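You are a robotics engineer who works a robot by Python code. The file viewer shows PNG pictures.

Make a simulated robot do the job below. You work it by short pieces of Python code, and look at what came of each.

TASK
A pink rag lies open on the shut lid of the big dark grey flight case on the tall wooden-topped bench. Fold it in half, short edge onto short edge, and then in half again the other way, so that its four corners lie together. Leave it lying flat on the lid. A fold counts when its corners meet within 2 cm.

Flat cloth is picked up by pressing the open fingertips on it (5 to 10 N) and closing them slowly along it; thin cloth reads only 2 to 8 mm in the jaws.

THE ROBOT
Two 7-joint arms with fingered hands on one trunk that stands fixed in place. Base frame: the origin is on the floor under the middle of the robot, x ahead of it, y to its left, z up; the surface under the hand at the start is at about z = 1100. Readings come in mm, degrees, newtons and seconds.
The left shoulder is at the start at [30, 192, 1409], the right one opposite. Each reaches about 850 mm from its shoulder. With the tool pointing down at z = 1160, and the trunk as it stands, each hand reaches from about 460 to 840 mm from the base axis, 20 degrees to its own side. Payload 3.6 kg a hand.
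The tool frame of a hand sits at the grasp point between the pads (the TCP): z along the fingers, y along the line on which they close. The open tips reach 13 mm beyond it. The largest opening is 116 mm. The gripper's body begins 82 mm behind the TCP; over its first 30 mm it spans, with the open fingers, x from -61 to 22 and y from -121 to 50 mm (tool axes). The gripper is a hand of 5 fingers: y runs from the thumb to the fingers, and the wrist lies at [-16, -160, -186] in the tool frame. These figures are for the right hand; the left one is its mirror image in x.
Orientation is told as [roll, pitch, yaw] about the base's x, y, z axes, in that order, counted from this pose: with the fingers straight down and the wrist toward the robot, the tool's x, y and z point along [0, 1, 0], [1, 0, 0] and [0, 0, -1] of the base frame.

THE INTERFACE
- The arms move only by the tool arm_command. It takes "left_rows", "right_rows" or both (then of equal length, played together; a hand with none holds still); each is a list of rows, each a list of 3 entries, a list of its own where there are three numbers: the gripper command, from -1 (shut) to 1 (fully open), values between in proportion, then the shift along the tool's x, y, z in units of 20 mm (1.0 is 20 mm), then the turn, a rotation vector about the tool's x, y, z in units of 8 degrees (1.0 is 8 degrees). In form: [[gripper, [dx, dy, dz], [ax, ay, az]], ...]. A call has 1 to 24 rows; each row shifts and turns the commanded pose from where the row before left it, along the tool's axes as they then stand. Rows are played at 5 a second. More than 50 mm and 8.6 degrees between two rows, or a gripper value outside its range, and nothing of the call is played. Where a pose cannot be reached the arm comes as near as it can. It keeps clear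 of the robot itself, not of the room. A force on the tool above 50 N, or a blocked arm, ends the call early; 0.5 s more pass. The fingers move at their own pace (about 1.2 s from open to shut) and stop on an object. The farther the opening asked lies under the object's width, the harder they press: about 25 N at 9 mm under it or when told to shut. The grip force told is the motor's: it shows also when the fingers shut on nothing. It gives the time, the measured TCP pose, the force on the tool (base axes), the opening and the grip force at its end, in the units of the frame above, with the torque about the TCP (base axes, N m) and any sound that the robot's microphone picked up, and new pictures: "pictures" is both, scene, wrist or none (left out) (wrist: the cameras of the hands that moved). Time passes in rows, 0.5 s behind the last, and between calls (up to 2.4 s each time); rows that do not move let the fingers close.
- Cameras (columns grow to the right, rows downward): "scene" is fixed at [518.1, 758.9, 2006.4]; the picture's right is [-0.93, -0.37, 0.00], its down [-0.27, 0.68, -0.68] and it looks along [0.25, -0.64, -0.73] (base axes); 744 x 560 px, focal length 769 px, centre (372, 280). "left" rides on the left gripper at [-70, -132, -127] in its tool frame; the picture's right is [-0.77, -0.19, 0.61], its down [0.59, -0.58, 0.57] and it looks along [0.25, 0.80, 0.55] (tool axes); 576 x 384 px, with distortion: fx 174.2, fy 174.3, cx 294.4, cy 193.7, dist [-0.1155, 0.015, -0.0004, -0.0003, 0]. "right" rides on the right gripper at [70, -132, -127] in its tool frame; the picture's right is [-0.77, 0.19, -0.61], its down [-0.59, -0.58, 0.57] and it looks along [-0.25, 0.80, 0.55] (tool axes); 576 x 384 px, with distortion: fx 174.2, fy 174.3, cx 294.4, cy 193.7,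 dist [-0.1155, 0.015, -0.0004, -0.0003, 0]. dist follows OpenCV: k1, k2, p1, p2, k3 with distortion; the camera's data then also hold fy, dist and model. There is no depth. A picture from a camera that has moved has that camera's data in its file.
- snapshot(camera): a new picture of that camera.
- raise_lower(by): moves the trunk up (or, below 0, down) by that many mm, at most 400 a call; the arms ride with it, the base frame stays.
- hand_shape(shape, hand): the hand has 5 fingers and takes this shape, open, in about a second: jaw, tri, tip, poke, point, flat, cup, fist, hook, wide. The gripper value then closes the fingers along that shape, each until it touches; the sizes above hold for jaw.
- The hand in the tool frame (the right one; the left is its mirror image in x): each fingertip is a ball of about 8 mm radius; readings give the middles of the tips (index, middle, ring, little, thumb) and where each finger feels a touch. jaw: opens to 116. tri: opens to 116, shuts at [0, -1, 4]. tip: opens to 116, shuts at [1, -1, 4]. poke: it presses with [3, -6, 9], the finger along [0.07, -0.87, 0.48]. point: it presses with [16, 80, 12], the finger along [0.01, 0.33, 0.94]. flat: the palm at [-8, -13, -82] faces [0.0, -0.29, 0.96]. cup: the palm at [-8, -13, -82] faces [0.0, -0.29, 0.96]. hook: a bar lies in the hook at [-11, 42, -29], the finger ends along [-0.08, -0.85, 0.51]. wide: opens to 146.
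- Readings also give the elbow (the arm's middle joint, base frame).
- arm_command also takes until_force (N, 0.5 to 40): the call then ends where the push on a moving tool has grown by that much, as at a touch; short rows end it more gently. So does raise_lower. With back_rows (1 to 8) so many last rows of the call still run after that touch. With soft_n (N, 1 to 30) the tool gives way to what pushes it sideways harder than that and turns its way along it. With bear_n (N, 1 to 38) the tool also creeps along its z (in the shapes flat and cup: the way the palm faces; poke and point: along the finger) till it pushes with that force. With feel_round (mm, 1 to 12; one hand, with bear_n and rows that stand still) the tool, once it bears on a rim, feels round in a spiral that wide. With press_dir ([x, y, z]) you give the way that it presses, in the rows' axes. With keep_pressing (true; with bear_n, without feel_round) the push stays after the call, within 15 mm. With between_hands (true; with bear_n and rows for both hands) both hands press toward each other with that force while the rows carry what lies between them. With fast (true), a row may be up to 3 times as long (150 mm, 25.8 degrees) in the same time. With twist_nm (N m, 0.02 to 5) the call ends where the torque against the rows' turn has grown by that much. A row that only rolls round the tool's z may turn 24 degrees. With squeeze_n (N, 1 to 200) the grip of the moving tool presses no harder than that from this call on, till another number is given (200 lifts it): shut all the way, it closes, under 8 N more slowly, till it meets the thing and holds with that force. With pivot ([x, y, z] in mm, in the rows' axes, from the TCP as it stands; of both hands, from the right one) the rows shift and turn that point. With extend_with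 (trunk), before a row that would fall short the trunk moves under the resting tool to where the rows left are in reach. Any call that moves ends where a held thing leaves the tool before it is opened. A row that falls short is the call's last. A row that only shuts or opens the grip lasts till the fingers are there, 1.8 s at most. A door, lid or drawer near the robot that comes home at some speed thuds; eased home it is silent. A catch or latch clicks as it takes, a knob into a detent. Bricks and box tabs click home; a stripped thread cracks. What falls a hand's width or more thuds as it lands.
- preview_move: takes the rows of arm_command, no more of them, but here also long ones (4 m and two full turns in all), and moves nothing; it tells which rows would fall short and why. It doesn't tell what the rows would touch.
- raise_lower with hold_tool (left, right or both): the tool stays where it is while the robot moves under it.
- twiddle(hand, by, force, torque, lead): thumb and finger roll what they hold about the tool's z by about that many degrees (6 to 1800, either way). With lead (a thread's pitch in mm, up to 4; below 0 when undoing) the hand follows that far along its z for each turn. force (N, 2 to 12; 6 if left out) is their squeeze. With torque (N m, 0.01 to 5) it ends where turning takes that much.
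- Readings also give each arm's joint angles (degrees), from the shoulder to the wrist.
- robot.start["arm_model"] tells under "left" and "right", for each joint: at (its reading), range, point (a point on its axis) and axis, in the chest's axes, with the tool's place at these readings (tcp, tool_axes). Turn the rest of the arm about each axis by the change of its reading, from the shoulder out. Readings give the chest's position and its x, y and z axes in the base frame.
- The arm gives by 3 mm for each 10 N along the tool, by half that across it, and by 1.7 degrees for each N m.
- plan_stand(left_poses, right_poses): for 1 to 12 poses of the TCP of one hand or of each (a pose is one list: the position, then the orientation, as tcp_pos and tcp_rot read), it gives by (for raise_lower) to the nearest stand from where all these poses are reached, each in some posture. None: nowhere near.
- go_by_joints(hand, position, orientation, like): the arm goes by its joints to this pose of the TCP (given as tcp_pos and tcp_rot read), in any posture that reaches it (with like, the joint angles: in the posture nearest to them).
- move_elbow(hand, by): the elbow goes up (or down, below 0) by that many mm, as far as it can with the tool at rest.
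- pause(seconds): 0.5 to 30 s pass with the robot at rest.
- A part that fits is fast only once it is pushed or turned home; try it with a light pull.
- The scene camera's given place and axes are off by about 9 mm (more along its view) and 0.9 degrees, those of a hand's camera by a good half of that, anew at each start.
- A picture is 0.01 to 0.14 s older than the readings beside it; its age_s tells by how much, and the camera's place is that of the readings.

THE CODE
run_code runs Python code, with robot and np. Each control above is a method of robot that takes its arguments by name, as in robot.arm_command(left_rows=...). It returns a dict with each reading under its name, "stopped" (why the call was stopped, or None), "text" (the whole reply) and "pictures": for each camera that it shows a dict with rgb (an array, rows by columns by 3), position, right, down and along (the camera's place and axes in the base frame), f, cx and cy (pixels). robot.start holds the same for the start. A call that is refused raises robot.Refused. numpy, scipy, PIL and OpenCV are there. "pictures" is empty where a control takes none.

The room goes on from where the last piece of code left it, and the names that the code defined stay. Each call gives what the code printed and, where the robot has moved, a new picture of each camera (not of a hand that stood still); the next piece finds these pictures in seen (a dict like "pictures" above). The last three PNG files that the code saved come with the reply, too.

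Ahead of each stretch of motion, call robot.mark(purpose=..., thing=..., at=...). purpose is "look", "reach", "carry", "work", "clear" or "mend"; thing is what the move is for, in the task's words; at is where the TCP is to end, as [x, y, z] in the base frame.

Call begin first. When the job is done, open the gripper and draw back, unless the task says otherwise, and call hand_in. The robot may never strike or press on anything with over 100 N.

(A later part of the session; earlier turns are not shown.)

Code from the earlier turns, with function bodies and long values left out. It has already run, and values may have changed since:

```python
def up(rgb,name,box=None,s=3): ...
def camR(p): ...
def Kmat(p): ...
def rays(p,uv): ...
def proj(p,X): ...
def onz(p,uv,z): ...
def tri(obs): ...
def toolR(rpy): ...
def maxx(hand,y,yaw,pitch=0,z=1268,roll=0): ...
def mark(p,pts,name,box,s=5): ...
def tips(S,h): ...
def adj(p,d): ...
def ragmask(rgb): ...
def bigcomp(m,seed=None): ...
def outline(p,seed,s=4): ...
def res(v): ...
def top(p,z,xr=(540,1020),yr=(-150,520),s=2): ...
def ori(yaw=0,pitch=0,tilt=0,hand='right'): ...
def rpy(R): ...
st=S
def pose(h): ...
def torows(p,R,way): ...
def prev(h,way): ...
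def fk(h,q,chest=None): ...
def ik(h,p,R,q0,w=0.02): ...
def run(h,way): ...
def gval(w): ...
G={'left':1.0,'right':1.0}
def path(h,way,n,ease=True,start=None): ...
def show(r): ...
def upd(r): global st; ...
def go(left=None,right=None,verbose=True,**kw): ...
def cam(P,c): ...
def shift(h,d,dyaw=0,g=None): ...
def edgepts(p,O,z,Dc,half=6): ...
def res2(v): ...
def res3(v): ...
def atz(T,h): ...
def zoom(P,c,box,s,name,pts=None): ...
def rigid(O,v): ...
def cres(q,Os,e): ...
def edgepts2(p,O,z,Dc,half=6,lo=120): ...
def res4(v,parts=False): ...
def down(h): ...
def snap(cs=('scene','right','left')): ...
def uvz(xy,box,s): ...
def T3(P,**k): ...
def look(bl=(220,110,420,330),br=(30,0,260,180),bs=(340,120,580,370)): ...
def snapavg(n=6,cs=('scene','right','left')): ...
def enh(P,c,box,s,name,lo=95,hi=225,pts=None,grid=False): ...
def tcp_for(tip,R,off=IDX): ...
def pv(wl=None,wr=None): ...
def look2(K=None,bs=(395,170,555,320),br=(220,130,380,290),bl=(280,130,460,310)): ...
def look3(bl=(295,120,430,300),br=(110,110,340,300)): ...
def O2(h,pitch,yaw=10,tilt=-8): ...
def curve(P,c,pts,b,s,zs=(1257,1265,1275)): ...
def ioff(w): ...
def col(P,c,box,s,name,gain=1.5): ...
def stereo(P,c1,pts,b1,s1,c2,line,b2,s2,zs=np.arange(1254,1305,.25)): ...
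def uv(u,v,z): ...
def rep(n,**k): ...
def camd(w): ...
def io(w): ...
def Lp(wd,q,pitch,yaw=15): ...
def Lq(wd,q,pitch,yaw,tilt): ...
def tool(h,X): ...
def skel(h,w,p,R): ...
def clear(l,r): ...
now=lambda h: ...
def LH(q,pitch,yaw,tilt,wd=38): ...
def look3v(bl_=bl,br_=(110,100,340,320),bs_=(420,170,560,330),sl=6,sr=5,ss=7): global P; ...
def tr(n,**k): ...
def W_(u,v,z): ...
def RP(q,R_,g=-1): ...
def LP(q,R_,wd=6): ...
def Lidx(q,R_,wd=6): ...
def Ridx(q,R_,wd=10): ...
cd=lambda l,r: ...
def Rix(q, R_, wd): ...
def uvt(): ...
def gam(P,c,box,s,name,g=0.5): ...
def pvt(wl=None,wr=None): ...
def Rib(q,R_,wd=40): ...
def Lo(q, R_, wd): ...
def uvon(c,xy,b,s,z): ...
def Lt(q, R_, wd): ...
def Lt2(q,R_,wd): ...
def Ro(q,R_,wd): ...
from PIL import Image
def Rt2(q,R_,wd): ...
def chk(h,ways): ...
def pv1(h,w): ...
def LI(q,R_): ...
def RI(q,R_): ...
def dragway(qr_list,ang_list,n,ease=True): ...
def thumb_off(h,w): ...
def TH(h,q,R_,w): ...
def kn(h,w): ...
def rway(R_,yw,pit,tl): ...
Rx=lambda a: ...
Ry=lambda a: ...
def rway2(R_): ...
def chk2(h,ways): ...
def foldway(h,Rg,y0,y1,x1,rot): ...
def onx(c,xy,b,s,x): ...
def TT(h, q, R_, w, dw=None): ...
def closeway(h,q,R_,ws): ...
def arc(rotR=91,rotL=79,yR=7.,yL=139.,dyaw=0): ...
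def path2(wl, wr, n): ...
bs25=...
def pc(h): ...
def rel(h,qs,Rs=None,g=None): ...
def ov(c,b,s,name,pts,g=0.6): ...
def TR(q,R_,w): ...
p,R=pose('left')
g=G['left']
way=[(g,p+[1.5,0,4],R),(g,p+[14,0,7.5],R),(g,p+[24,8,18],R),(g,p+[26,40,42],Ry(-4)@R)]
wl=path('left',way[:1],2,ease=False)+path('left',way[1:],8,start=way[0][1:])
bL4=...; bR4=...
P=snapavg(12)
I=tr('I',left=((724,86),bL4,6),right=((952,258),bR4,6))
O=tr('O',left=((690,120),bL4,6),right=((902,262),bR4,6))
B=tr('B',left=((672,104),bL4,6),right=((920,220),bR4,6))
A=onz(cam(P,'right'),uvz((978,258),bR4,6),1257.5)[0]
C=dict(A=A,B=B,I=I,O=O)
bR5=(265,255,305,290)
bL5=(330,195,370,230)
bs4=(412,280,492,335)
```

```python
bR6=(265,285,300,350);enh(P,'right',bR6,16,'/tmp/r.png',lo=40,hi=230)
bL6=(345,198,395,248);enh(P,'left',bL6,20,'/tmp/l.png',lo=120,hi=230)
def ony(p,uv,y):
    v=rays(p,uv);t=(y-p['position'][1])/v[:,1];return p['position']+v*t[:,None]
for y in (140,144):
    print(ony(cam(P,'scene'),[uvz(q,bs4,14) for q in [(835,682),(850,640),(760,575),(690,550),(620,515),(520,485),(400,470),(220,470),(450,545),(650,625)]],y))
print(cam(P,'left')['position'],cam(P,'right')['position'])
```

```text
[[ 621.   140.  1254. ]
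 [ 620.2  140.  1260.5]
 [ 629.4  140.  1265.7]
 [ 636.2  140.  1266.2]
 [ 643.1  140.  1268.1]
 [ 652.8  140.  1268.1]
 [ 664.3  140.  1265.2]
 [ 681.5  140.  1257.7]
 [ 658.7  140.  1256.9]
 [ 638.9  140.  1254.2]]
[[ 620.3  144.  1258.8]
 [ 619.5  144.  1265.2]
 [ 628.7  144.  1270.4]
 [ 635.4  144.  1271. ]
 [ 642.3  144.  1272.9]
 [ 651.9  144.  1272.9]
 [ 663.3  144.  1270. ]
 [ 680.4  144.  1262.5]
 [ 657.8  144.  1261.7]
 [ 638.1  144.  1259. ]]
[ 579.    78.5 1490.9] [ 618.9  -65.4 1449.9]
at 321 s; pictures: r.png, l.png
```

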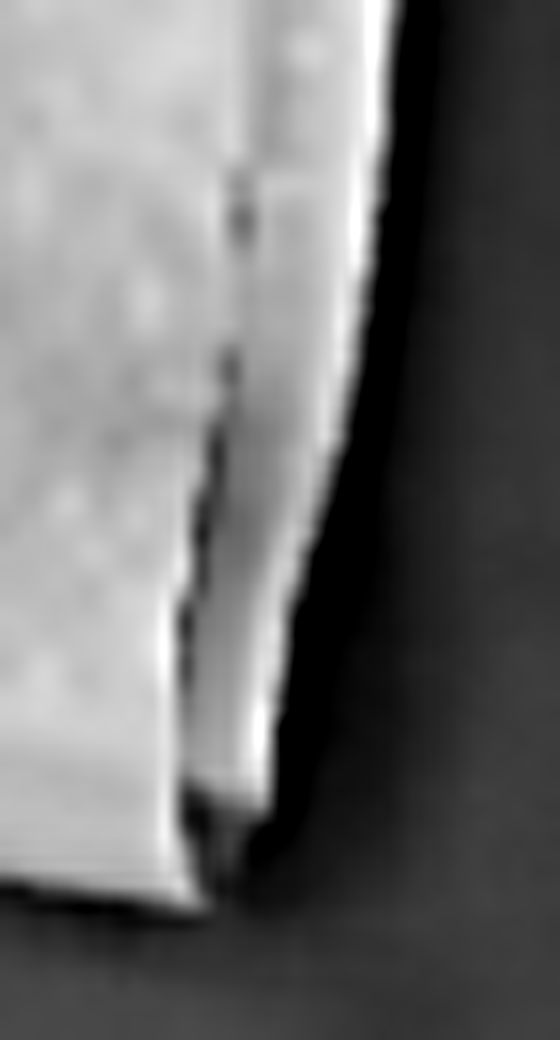

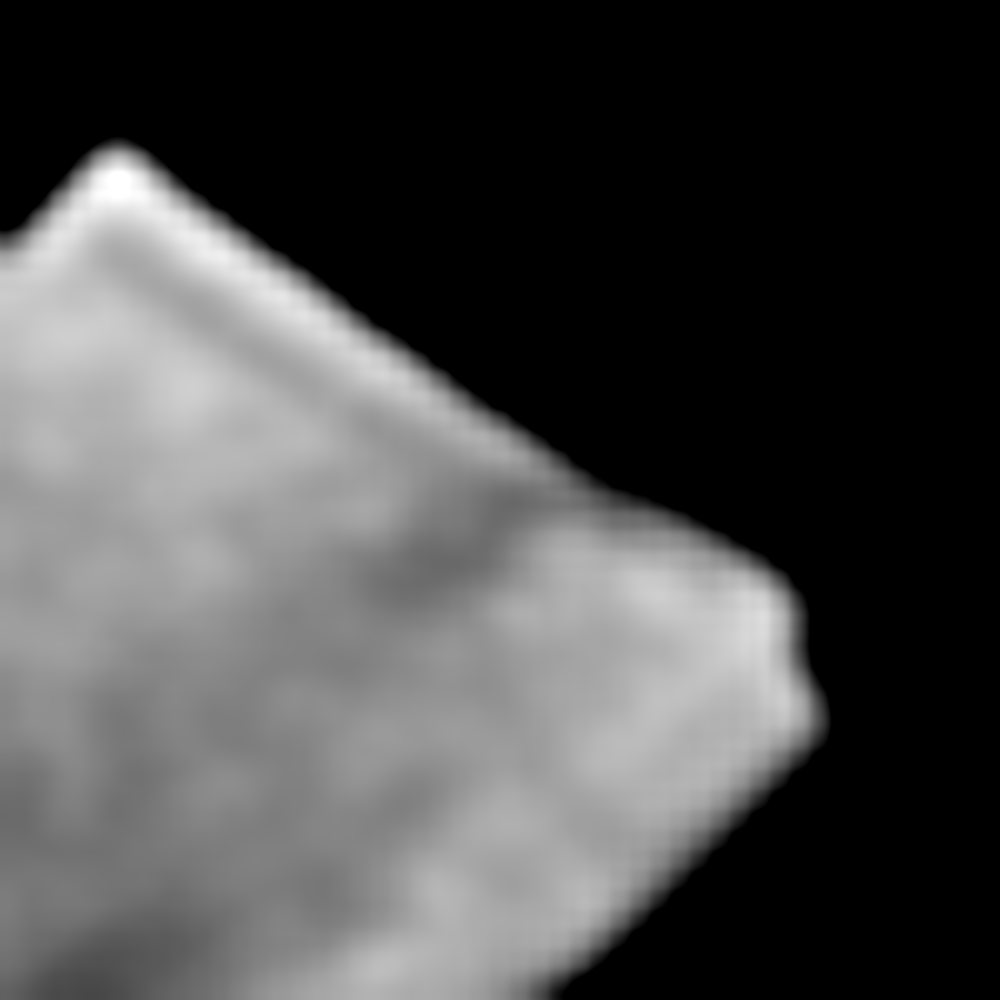

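```python
X=stereo(P,'left',[(300,270),(450,380),(590,480),(680,515),(750,555),(795,595)],bL6,20,'right',[(405,0),(388,200),(362,370),(330,490),(300,590),(278,710),(270,810)],bR6,16)
```

```text
(300, 270) [ 681.6  -23.5 1265.5] 0.08
(450, 380) [ 668.3  -25.6 1265.2] 0.08
(590, 480) [ 655.9  -26.6 1267.2] 0.04
(680, 515) [ 649.   -27.4 1271.2] 0.07
(750, 555) [ 643.7  -28.1 1272.8] 0.08
(795, 595) [ 640.2  -28.7 1271.8] 0.04
at 321 s; pictures: none, as the robot has not moved
```

```python
pL,RL=pose('left');pR,RR_=pose('right')
RLe=O2('left',8,8,-12);RRe=ori(10,8,-30)
wl=path('left',[(gval(70),pL+[-25,35,32],Ry(-4)@RL),(1.0,(520,250,1375),RLe)],12)
wr=path('right',[(gval(50),pR+[-15,-20,35],RR_),(1.0,(590,-130,1380),RRe)],12)
print(chk2('left',wl)[[0,5,11]],chk2('right',wr)[[0,5,11]],[cd(a,b) for a,b in zip(wl,wr)],[clear(a,b)[0] for a,b in zip(wl,wr)])
S=skel('left',116,wl[-1][1],wl[-1][2]);uv=proj(cam(P,'scene'),S[:,:3]);print(uv.min(0),uv.max(0))
print([round(float(skel(h,(w[0]+1)*58,w[1],w[2])[:,2].min())) for h,ws in (('left',wl),('right',wr)) for w in ws])
if pv(wl,wr):
    robot.mark(purpose='clear',thing='pink rag',at=[520,250,1375])
    r=go(left=wl,right=wr,verbose=False)
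    P=snapavg(12)
    bs5=(405,228,515,340);col(P,'scene',bs5,9,'/tmp/s.png',gain=1.25)
    Image.fromarray(top(cam(P,'scene'),1263,(550,740),(-110,190),4)).save('/tmp/t.png')
```

```text
[[ 73.2  32.8 -21.   61.3  59.3 -81.6  22.8   0. ]
 [ 60.   46.5 -12.8  90.4  60.8 -86.   29.6   0. ]
 [ 36.4  59.4   7.8 117.5  64.5 -85.6  32.    0. ]] [[  65.5   18.4   -1.7   59.5 -135.1   69.3 -147.     0. ]
 [  60.9   24.8   -0.1   77.4 -132.8   79.  -146.     0. ]
 [  48.7   33.1    5.5  104.6 -127.2   87.8 -147.4    0. ]] [171, 189, 211, 232, 254, 277, 301, 324, 346, 366, 383, 396] [82, 100, 122, 147, 174, 202, 230, 258, 285, 309, 329, 344]
[489.2 305.7] [780.6 388.4]
[1317, 1330, 1340, 1347, 1353, 1359, 1365, 1366, 1366, 1365, 1364, 1363, 1311, 1324, 1334, 1343, 1351, 1360, 1365, 1368, 1370, 1370, 1370, 1369]
['every row is in reach']
stopped None; time_s 323.4; left_tcp_pos [521.2, 249.2, 1376.1]; left_tcp_rot [-12.3, -8.0, -7.9]; left_wrist_force [0.1, 0.8, 0.5]; left_gripper_width 116.2; left_grasp_force 0.0; right_tcp_pos [590.1, -128.3, 1377.4]; right_tcp_rot [30.3, -8.3, 9.8]; right_wrist_force [-0.1, 0.1, 0.0]; right_gripper_width 116.2; right_grasp_force 0.1;
at 323 s; pictures: scene, right, left, s.png, t.png
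```

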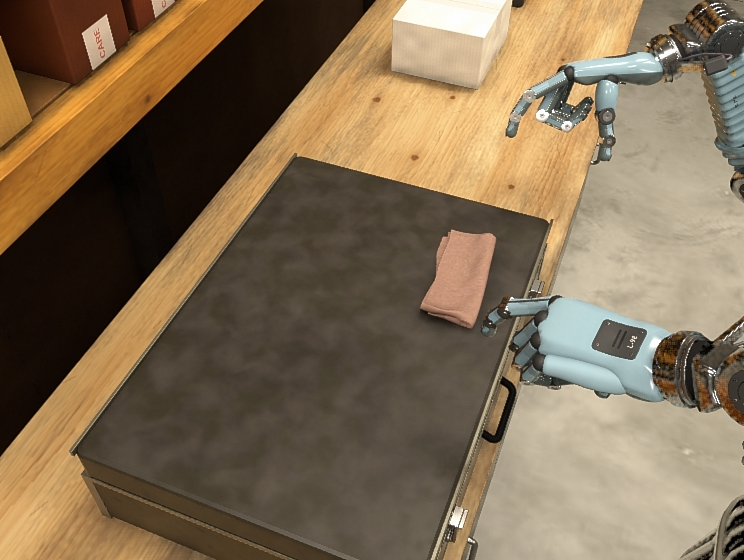

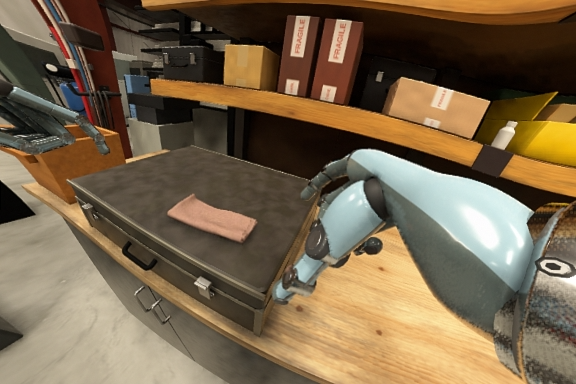

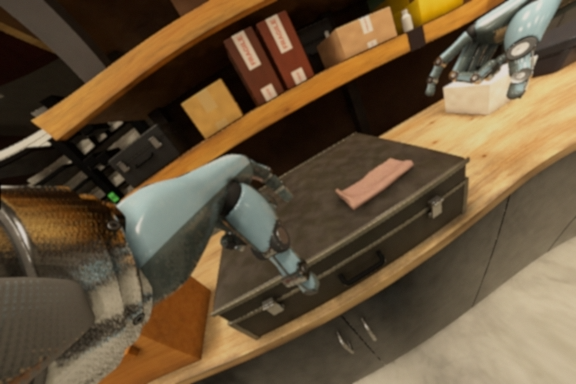

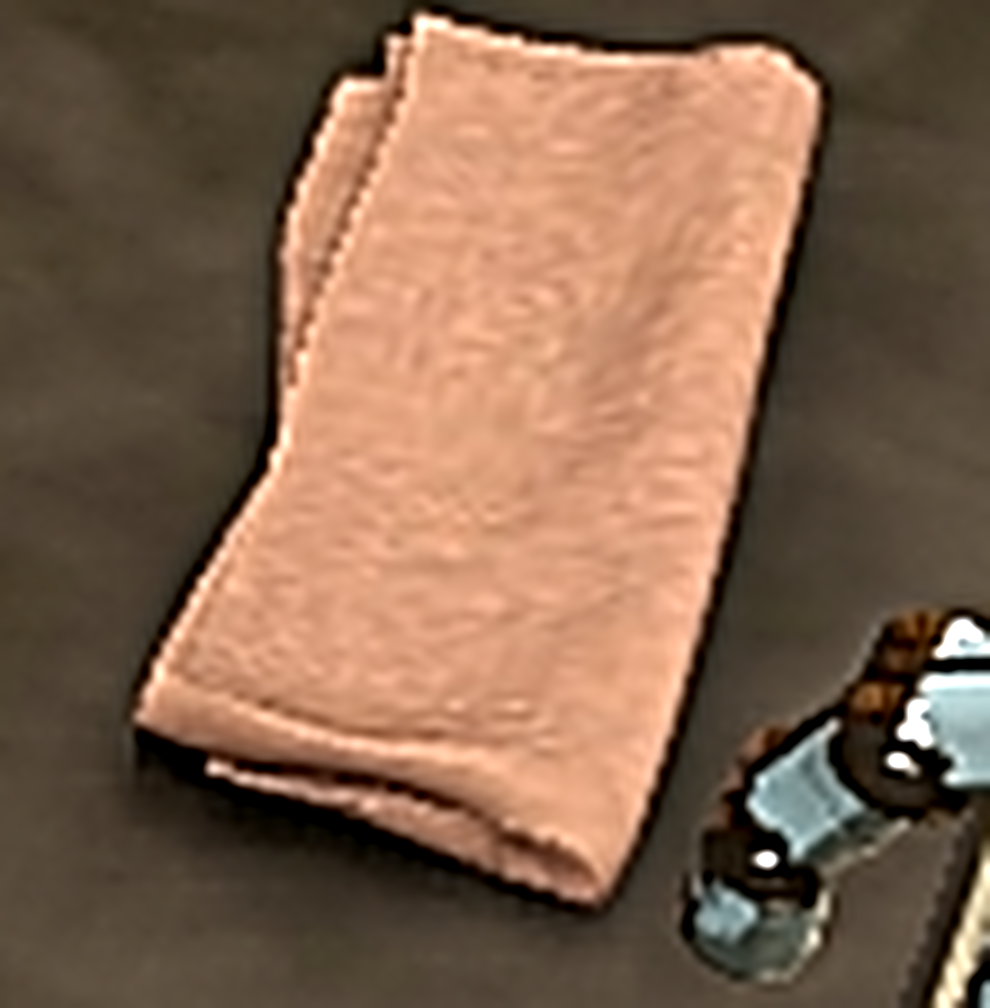

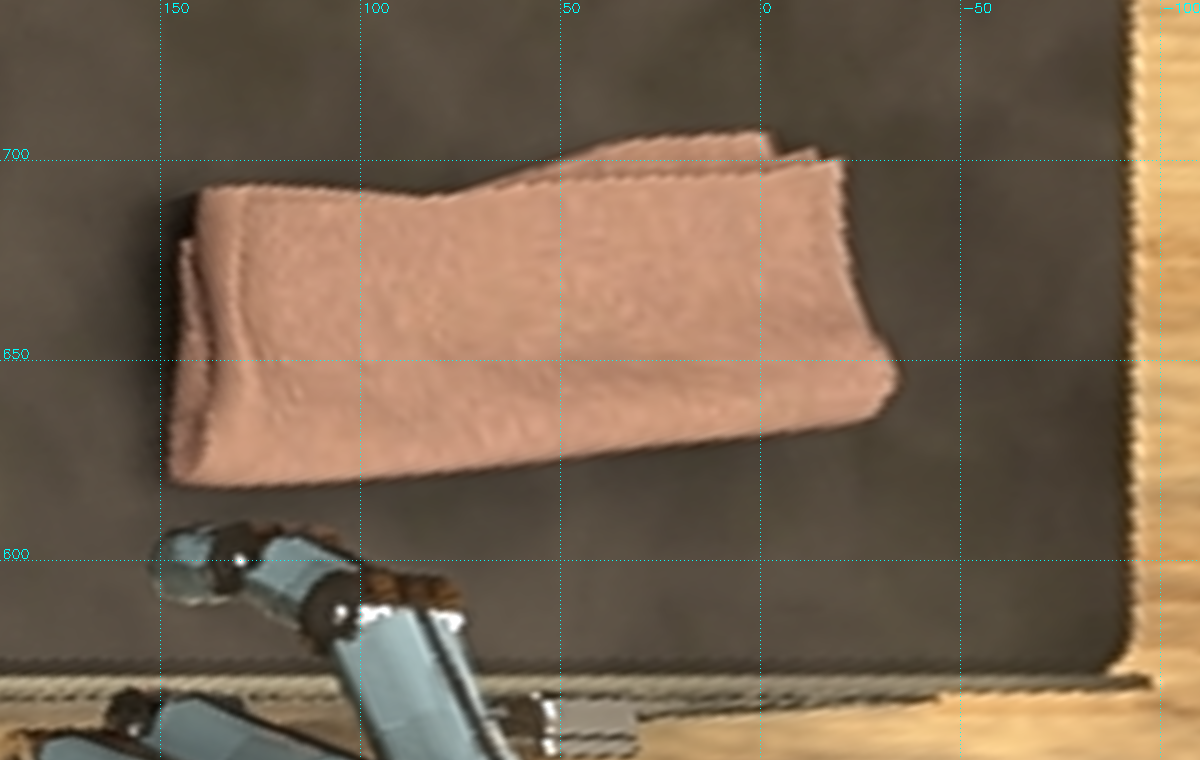

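```python
c0=np.array([618.9,-65.4,1449.9]);ps=cam(P,'scene')
def inter(X,q):
    d1=(X-c0)/np.linalg.norm(X-c0);d2=rays(ps,uvz(q,bs5,9))[0];d2=d2/np.linalg.norm(d2)
    t=np.linalg.lstsq(np.c_[d1,-d2],ps['position']-c0,rcond=None)[0];a=c0+t[0]*d1;b=ps['position']+t[1]*d2
    return (a+b)/2,np.linalg.norm(a-b)
C2={}
for n,q in [('A',(388,37)),('B',(340,77)),('I',(418,12))]:
    C2[n],e=inter(C[n],q);print(n,C2[n],round(e,1))
for zo in (1264,1268):
    C2['O']=c0+(C['O']-c0)*(zo-c0[2])/(C['O'][2]-c0[2])
    print({a+b:round(float(np.linalg.norm(C2[a]-C2[b])),1) for a in C2 for b in C2 if a<b})
bR7=(160,185,265,250);gam(P,'right',bR7,11,'/tmp/r.png',0.8)
bL7=(328,148,420,215);gam(P,'left',bL7,12,'/tmp/l.png',0.8)
s0=robot.start['pictures']['scene']['rgb'];Image.fromarray(np.hstack([s0,P['scene']['rgb']])).save('/tmp/s.png')
```

```text
A [ 704.3  -19.8 1256.3] 1.2
B [ 708.4   -6.9 1257.5] 0.9
I [ 699.3  -17.3 1265.9] 1.0
{'AB': 13.7, 'AI': 11.1, 'AO': 16.0, 'BI': 16.2, 'BO': 13.1, 'IO': 10.0}
{'AB': 13.7, 'AI': 11.1, 'AO': 18.2, 'BI': 16.2, 'BO': 16.9, 'IO': 9.4}
at 323 s; pictures: r.png, l.png, s.png
```

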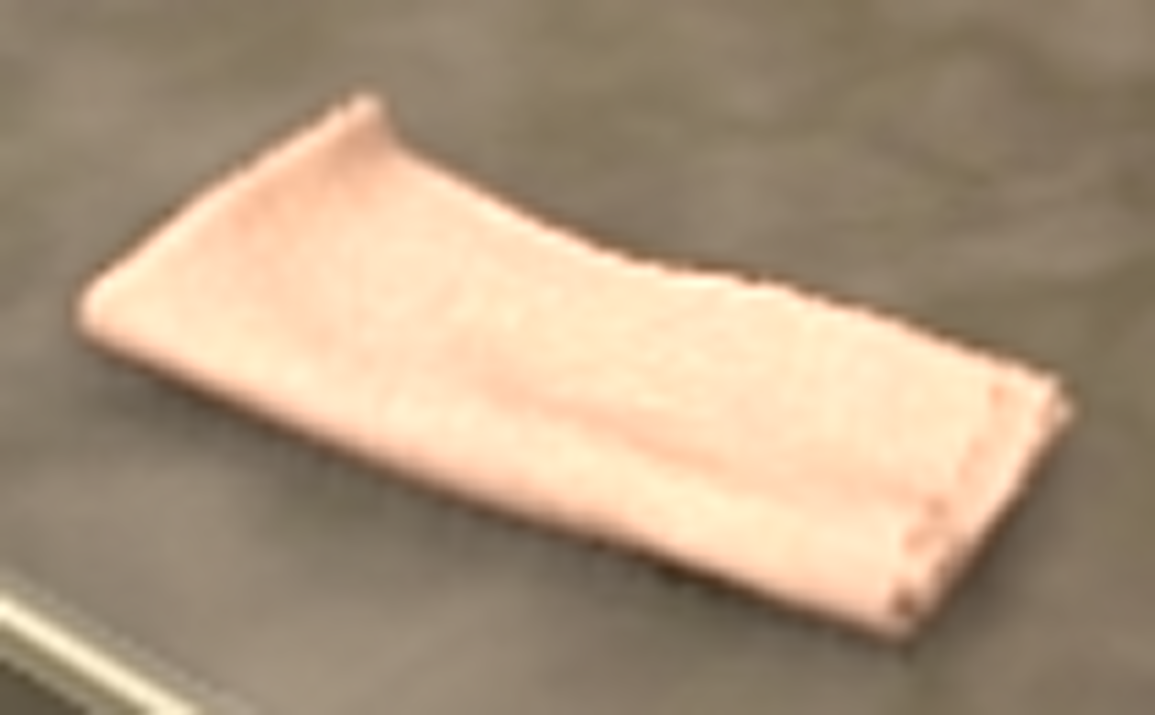

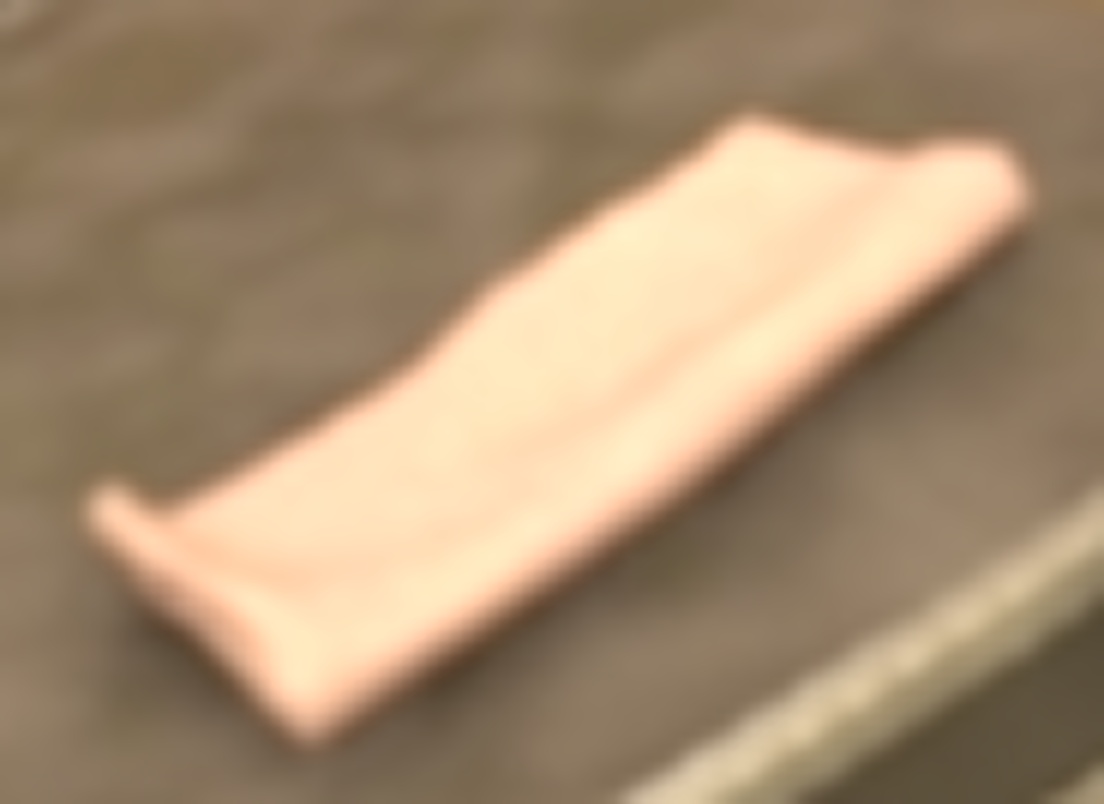

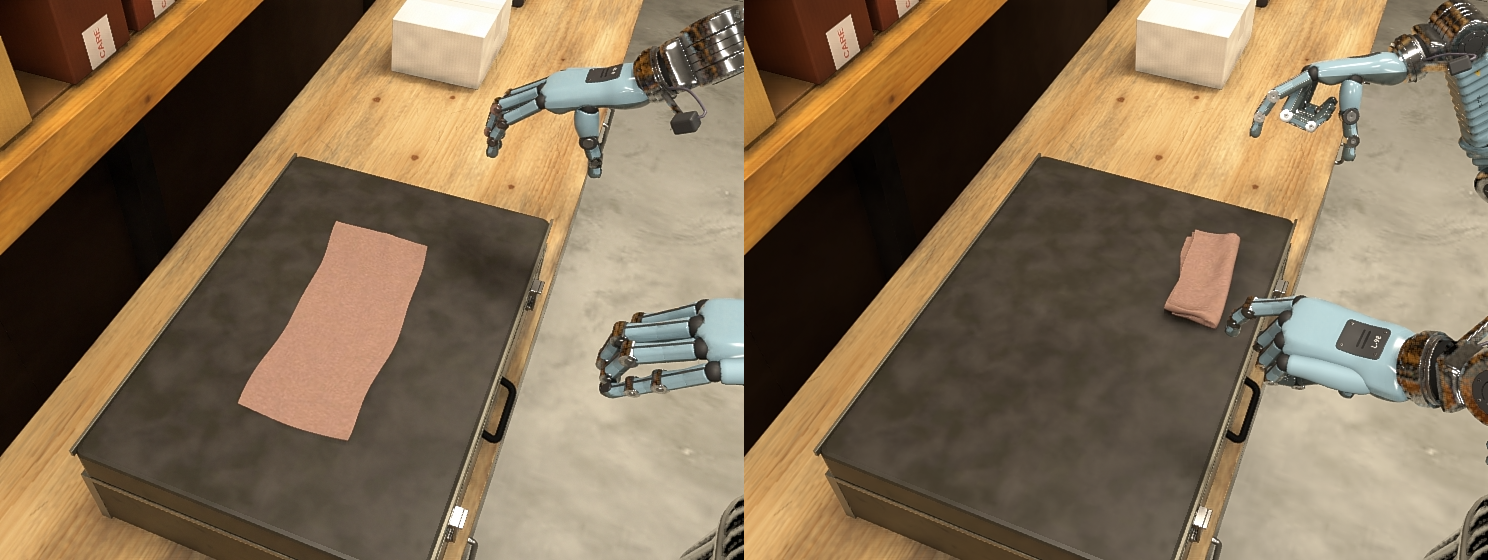

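```python
tr('left far top',left=((108,485),bL7,12),right=((368,92),bR7,11),scene=((155,678),bs5,9))
tr('I',left=((752,113),bL7,12),right=((1057,375),bR7,11),scene=((418,12),bs5,9))
tr('A',right=((1074,408),bR7,11),scene=((388,37),bs5,9))
bR8=(238,210,264,236);enh(P,'right',bR8,36,'/tmp/r.png',lo=120,hi=235,pts=[c0+(C['O']-c0)*(z-c0[2])/(C['O'][2]-c0[2]) for z in (1260,1264,1268,1272)]+[C2['A'],C2['B'],C2['I']])
b9=(435,226,465,256);enh(P,'scene',b9,32,'/tmp/s.png',lo=110,hi=225,pts=[c0+(C['O']-c0)*(z-c0[2])/(C['O'][2]-c0[2]) for z in (1260,1264,1268,1272)])
```

```text
left far top [ 689.4  140.1 1277.6] 1.4 u,v 616.9 337.9
I [ 699.2  -17.9 1267. ] 0.7 u,v 673.0 189.8
A [ 704.5  -19.1 1257.2] 0.1 u,v 678.5 190.3
at 323 s; pictures: r.png, s.png
```

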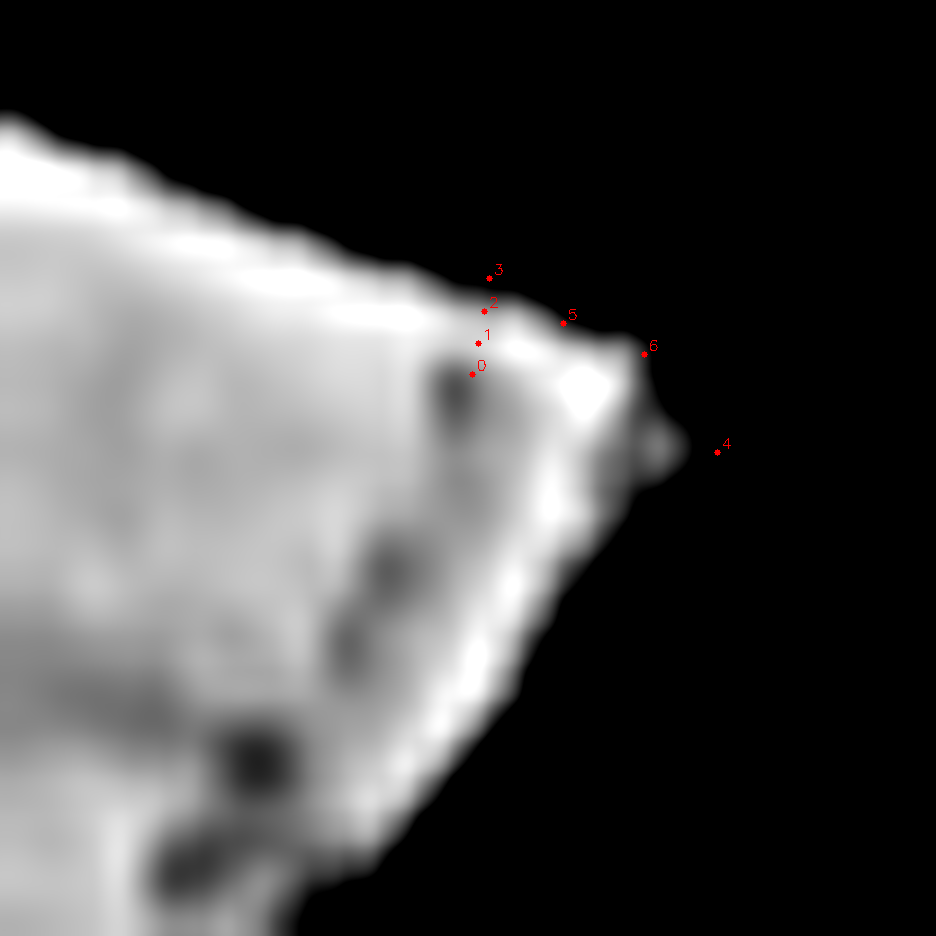

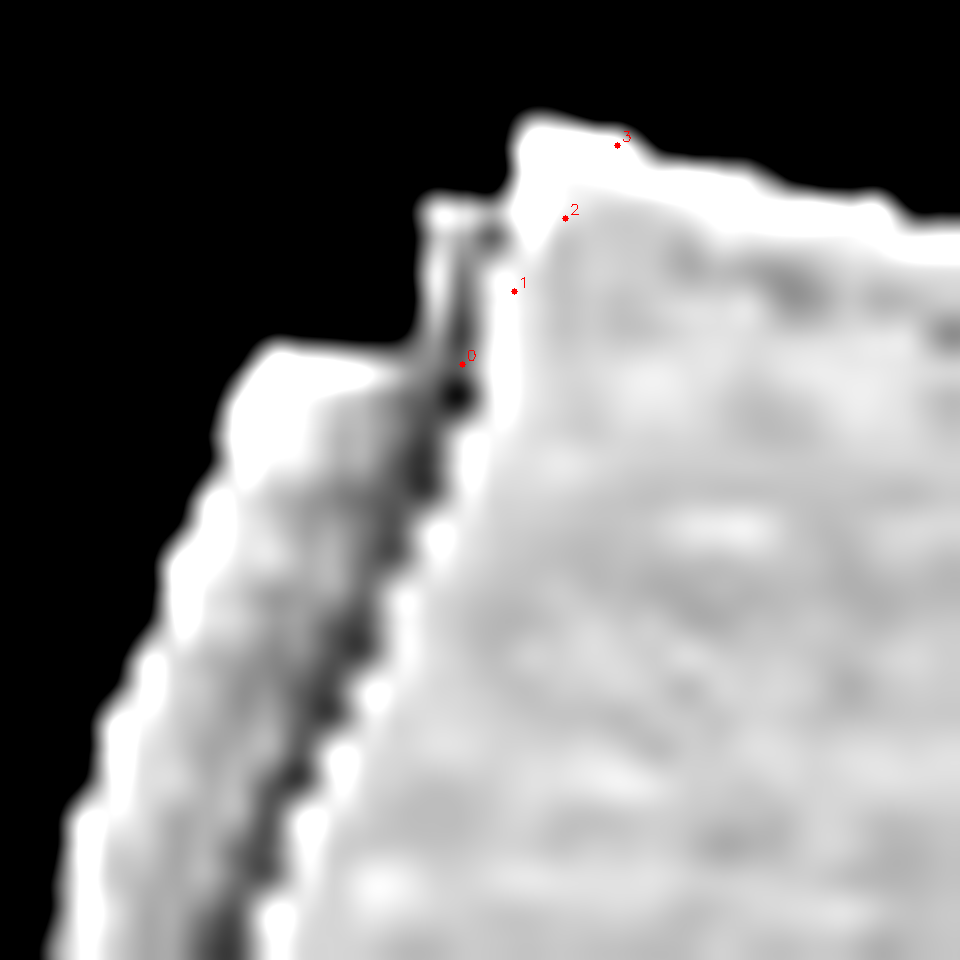

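```python
for y in (137,141):
    print(ony(cam(P,'right'),[uvz(q,bR7,11) for q in [(365,92),(300,133),(220,187),(150,243),(100,282),(80,315)]],y))
print('far edge of flap',ony(cam(P,'right'),[uvz(q,bR7,11) for q in [(385,115)]],135))
X=stereo(P,'left',[(125,492),(160,512),(200,500),(260,463),(330,420),(400,376)],bL7,12,'right',[(375,98),(388,130),(415,155),(480,192),(550,228),(620,258),(700,270)],bR7,11)
bL9=(330,180,365,215);gam(P,'left',bL9,28,'/tmp/l.png',1.3)
bR9=(162,188,207,225);gam(P,'right',bR9,24,'/tmp/r.png',1.3)
print(pose('left')[0],st['left_fingertips'])
```

```text
[[ 685.6  137.  1281.4]
 [ 669.1  137.  1279.9]
 [ 649.9  137.  1277.5]
 [ 633.6  137.  1273.9]
 [ 622.5  137.  1271.7]
 [ 617.4  137.  1267.5]]
[[ 688.9  141.  1278.4]
 [ 672.2  141.  1276.9]
 [ 652.7  141.  1274.5]
 [ 636.2  141.  1270.9]
 [ 624.9  141.  1268.6]
 [ 619.7  141.  1264.3]]
far edge of flap [[ 688.1  135.  1275.5]]
(125, 492) [ 688.   135.9 1275.5] 0.02
(160, 512) [ 692.2  129.9 1264.2] 0.0
(200, 500) [ 695.3  120.6 1259.5] 0.03
(260, 463) [ 691.6  107.8 1262.2] 0.04
(330, 420) [ 687.1   93.2 1265.5] 0.04
(400, 376) [ 696.7   72.3 1258.8] 0.01
[ 521.2  249.2 1376.1] [[0.4, 65.9, 4.9], [9.7, -20.8, -40.9], [24.9, -25.8, -51.2], [37.1, -27.9, -60.3], [0.0, -66.2, 3.8]]
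at 323 s; pictures: l.png, r.png
```

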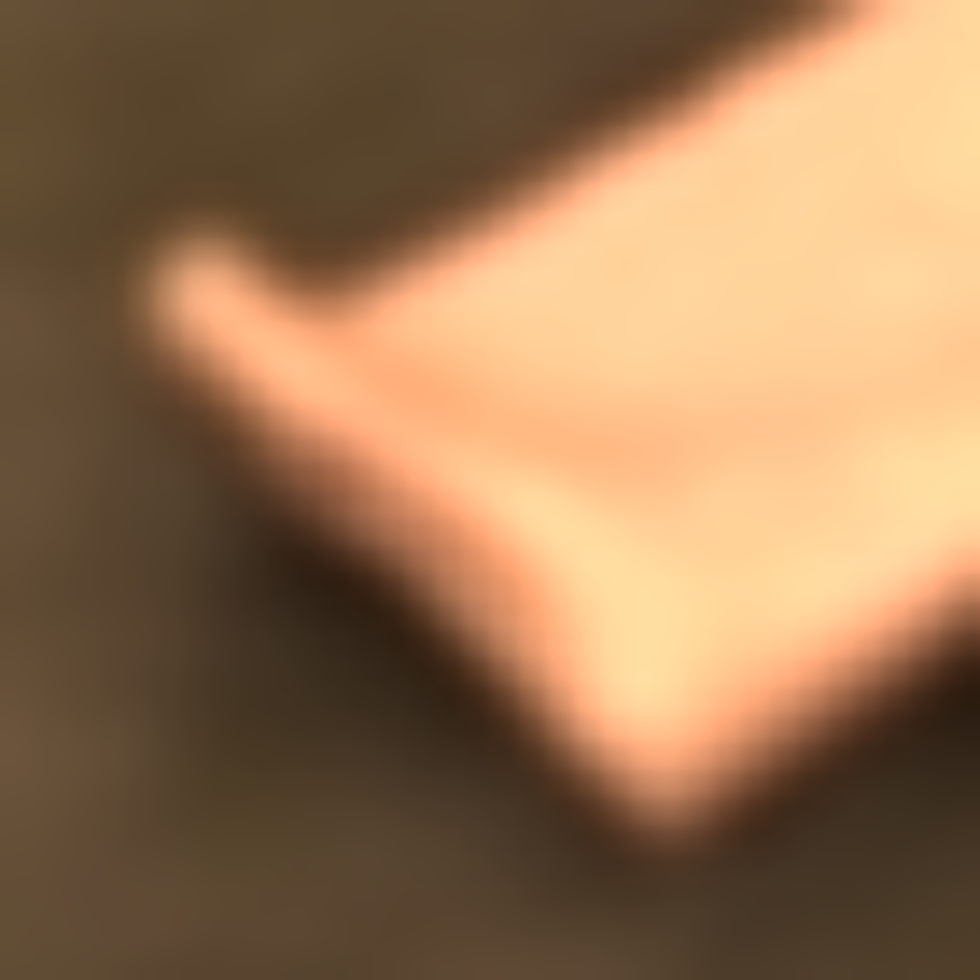

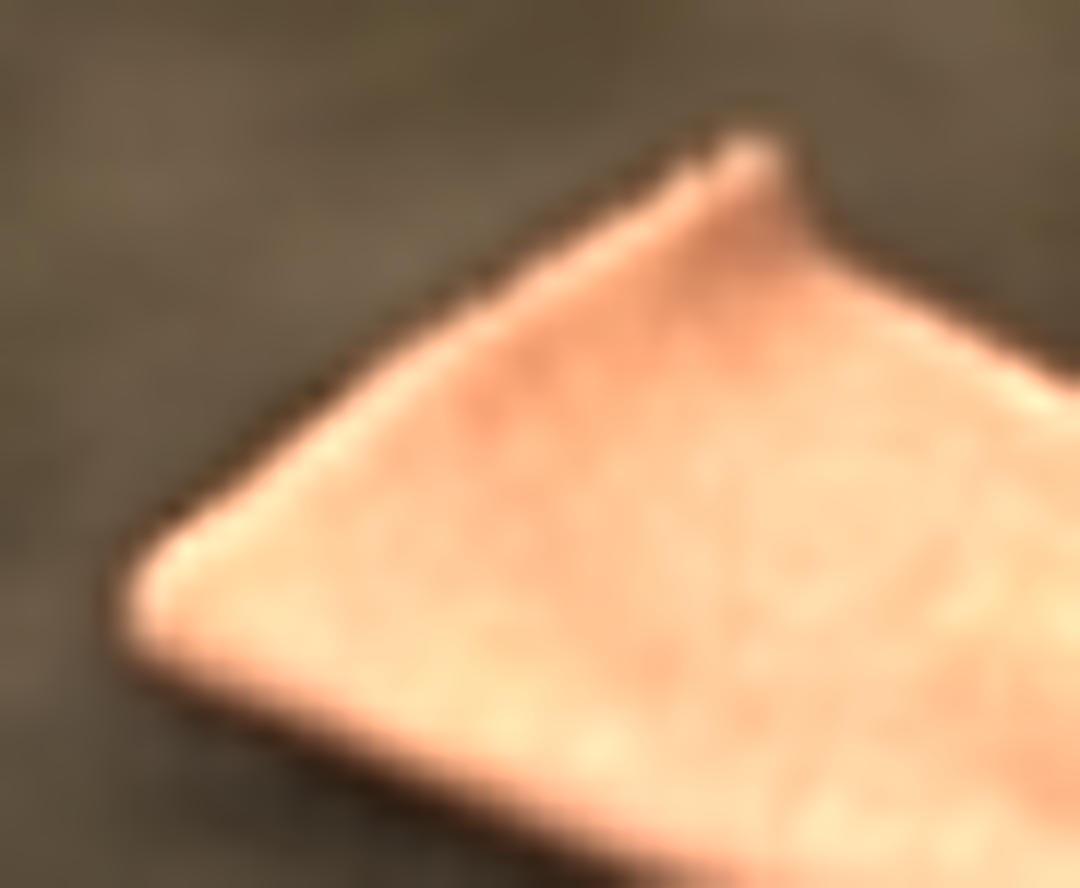

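```python
Rq=O2('left',-1,3,-10)
wa=Lo((668,138,1308),Rq,22);wb=Lo((681,133,1289),Rq,19);wc=Lo((681,137,1276),Rq,19)
wl=path('left',[(gval(40),np.array([610,175,1345.]),O2('left',2,5,-11)),wa,wb,wc],12)
for w in wl[-5:]:
    wd=(w[0]+1)*58;print(round(wd),w[1]+w[2]@[0,-(8.3+wd/2),4.2],w[1]+w[2]@[0,7.7+wd/2,4.5])
print(chk2('left',wl)[[0,5,11]])
if pv(wl,None):
    robot.mark(purpose='reach',thing='pink rag (raised left crease)',at=[round(float(v)) for v in wl[-1][1]])
    r=go(left=wl,verbose=False);print(tips(st,'left')[[0,4]])
    t=tips(st,'left')
    if r['stopped'] is None and abs(t[0][1]-137)<4 and t[0][2]>1270:
        p,R=pose('left')
        robot.mark(purpose='work',thing='pink rag (pat it flat)',at=[round(float(v)) for v in p+[0,0,-8]])
        r=go(left=[(G['left'],p,R)]*7,verbose=False,bear_n=4,press_dir=down('left'));print(tips(st,'left')[[0,4]])
    P=snapavg(6)
    gam(P,'right',bR7,11,'/tmp/r.png',0.8);col(P,'left',(240,170,440,310),5,'/tmp/l.png');col(P,'scene',bs5,9,'/tmp/s.png',gain=1.25)
```

```text
30 [ 610.   152.9 1324. ] [ 655.7  149.8 1324. ]
24 [ 625.6  142.  1312.1] [ 665.5  139.7 1311.3]
21 [ 639.9  136.3 1299.6] [ 676.5  134.3 1298.6]
19 [ 646.7  134.5 1286.8] [ 681.7  132.6 1285.9]
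19 [ 646.7  138.3 1275.8] [ 681.7  136.5 1274.9]
Traceback (most recent call last):
  File "code225", line 7, in chk2
    for w in ways: q,e=ik(h,w[1],w[2],q);o.append(np.r_[q,e])
                       ~~^^^^^^^^^^^^^^^
  File "code8", line 18, in ik
    s=least_squares(f,q0,bounds=(lo,hi))
  File "code8", line 16, in f
    a,b,_=fk(h,q)
          ~~^^^^^
  File "code8", line 10, in fk
    C=np.array(S['chest axes']).T; c=np.array(S['chest position'])
               ~^^^^^^^^^^^^^^
IndexError: only integers, slices (`:`), ellipsis (`...`), numpy.newaxis (`None`) and integer or boolean arrays are valid indices
at 323 s; pictures: none, as the robot has not moved
```

```python
S=robot.start
print(chk2('left',wl)[[0,5,11]])
if pv(wl,None):
    robot.mark(purpose='reach',thing='pink rag (raised left crease)',at=[round(float(v)) for v in wl[-1][1]])
    r=go(left=wl,verbose=False);print(tips(st,'left')[[0,4]])
    t=tips(st,'left')
    if r['stopped'] is None and abs(t[0][1]-137)<4 and t[0][2]>1270:
        p,R=pose('left')
        robot.mark(purpose='work',thing='pink rag (pat it flat)',at=[round(float(v)) for v in p+[0,0,-8]])
        r=go(left=[(G['left'],p,R)]*7,verbose=False,bear_n=4,press_dir=down('left'));print(tips(st,'left')[[0,4]])
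    P=snapavg(6)
    gam(P,'right',bR7,11,'/tmp/r.png',0.8);col(P,'left',(240,170,440,310),5,'/tmp/l.png');col(P,'scene',bs5,9,'/tmp/s.png',gain=1.25)
```

```text
[[ 39.   59.5   4.3 115.9  63.5 -84.9  33.4   0. ]
 [ 53.8  49.4 -13.2 102.5  51.8 -85.9  36.7   0. ]
 [ 57.9  39.4 -23.1  87.4  42.4 -78.9  36.5   0. ]]
['every row is in reach']
stopped None; time_s 326.2; left_tcp_pos [664.5, 138.2, 1277.8]; left_tcp_rot [-9.9, 0.8, -3.2]; left_wrist_force [-0.1, 0.3, -0.1]; left_gripper_width 14.7; left_grasp_force 5.1; right_tcp_pos [590.5, -128.3, 1377.4]; right_tcp_rot [30.1, -8.2, 9.8]; right_wrist_force [0.1, 0.1, -0.4]; right_gripper_width 116.2; right_grasp_force 0.1; 
[[ 681.2  136.2 1274.2]
 [ 648.   137.2 1274. ]]
stopped None; time_s 327.8; left_tcp_pos [665.2, 137.6, 1271.8]; left_tcp_rot [-9.9, 0.7, -3.2]; left_wrist_force [-0.7, -0.5, 4.1]; left_gripper_width 9.7; left_grasp_force 0.5; right_tcp_pos [589.9, -128.5, 1377.6]; right_tcp_rot [30.1, -8.2, 9.8]; right_wrist_force [0.1, 0.0, 0.0]; right_gripper_width 116.2; right_grasp_force 0.1; 
[[ 677.4  135.4 1267.8]
 [ 650.7  135.2 1268.3]]
at 328 s; pictures: scene, left, r.png, l.png, s.png
```

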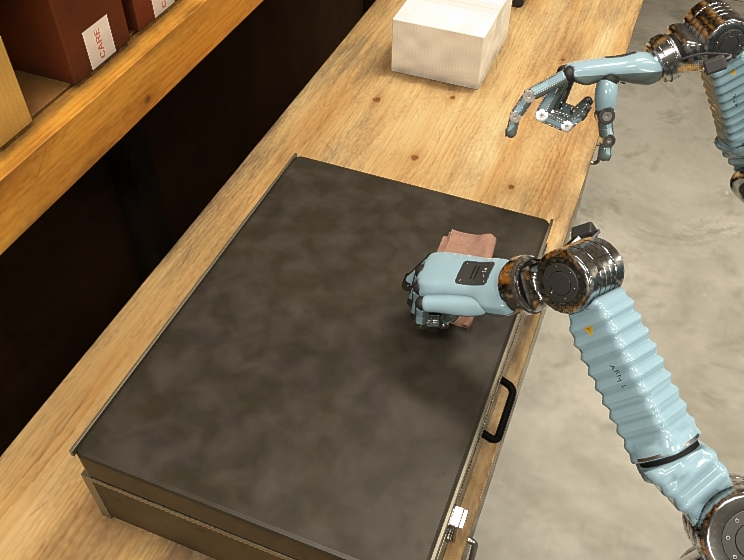

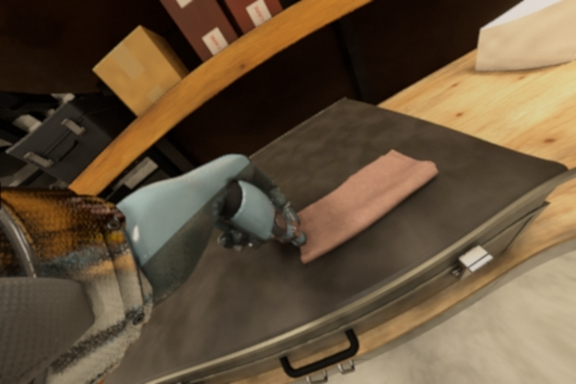

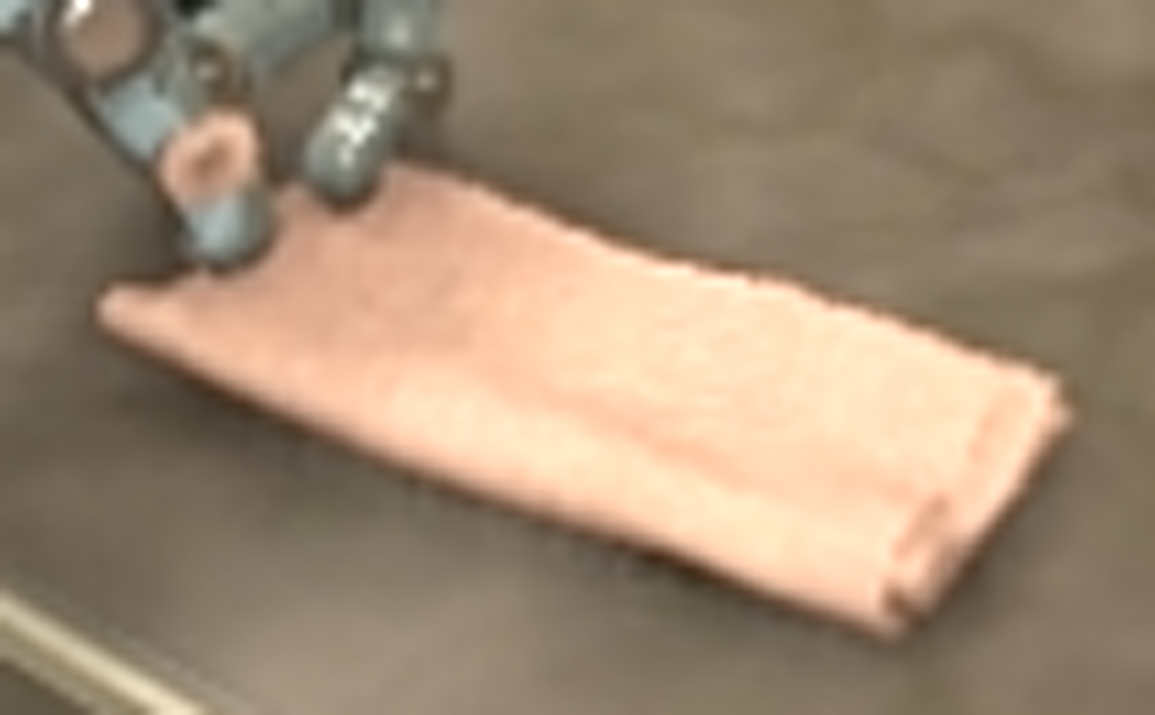

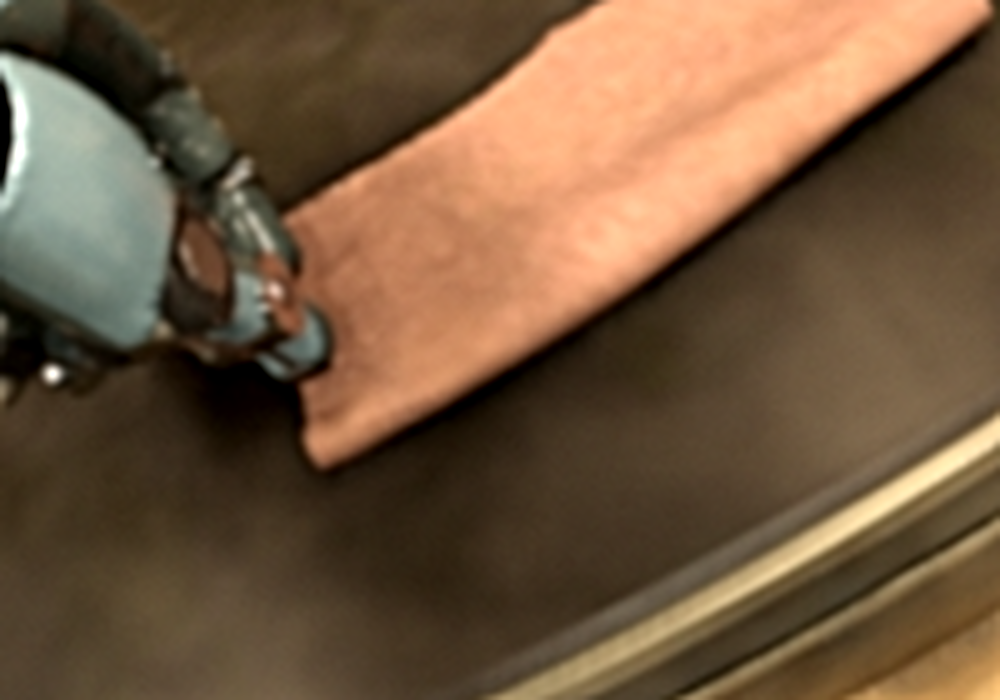

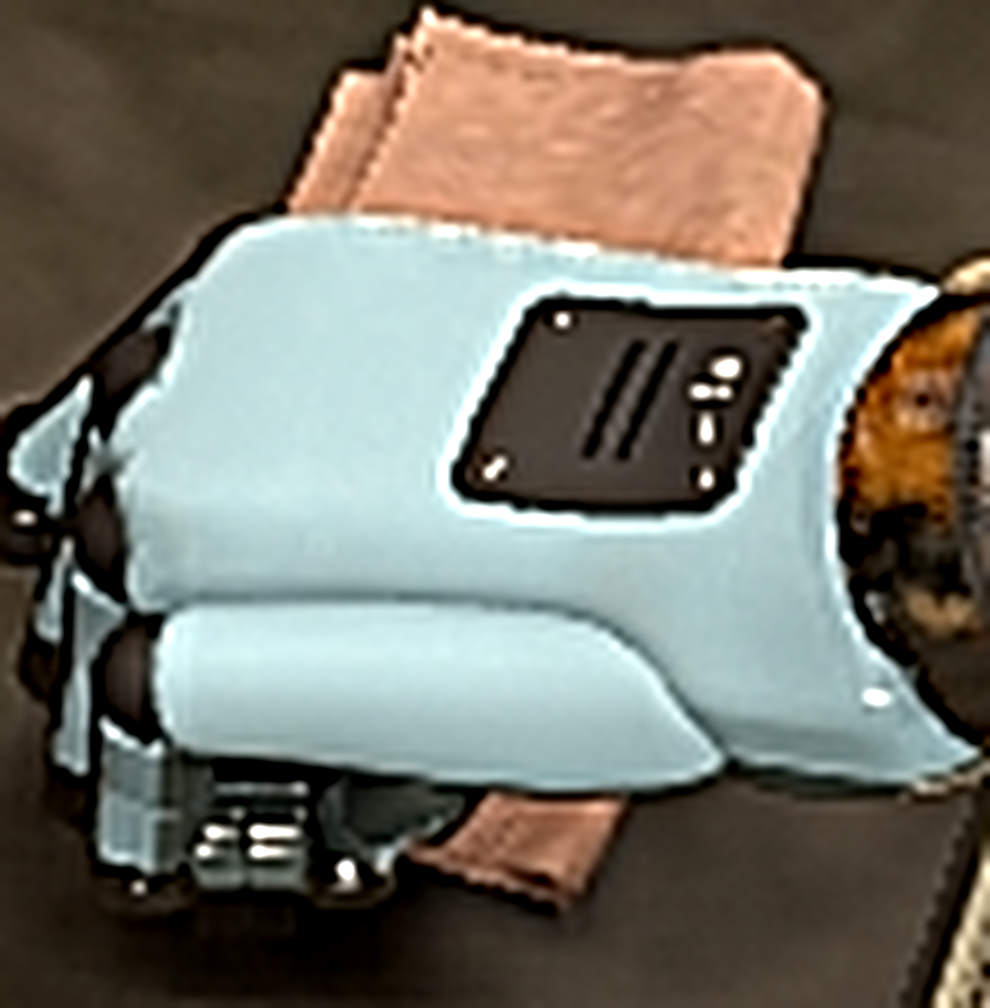

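```python
p,R=pose('left')
wl=path('left',[(G['left'],p+[0,0,6],R),(gval(26),p+[0,2,18],R),(gval(34),p+[-2,6,32],R)],5)
robot.mark(purpose='clear',thing='pink rag',at=[round(float(v)) for v in wl[-1][1]])
r=go(left=wl,verbose=False);print(tips(st,'left')[[0,4]])
P=snapavg(8)
gam(P,'right',bR7,11,'/tmp/r.png',0.8);col(P,'left',(240,140,440,310),5,'/tmp/l.png');col(P,'scene',bs5,9,'/tmp/s.png',gain=1.25)
```

```text
stopped None; time_s 329.3; left_tcp_pos [663.8, 142.9, 1300.4]; left_tcp_rot [-9.9, 0.8, -3.2]; left_wrist_force [-0.3, 0.8, 0.5]; left_gripper_width 37.5; left_grasp_force 0.0; right_tcp_pos [590.5, -128.4, 1377.3]; right_tcp_rot [30.1, -8.2, 9.8]; right_wrist_force [0.3, 0.4, 0.5]; right_gripper_width 116.2; right_grasp_force 0.2; 
[[ 688.3  141.  1295.7]
 [ 636.8  142.2 1295.9]]
at 329 s; pictures: scene, left, r.png, l.png, s.png
```

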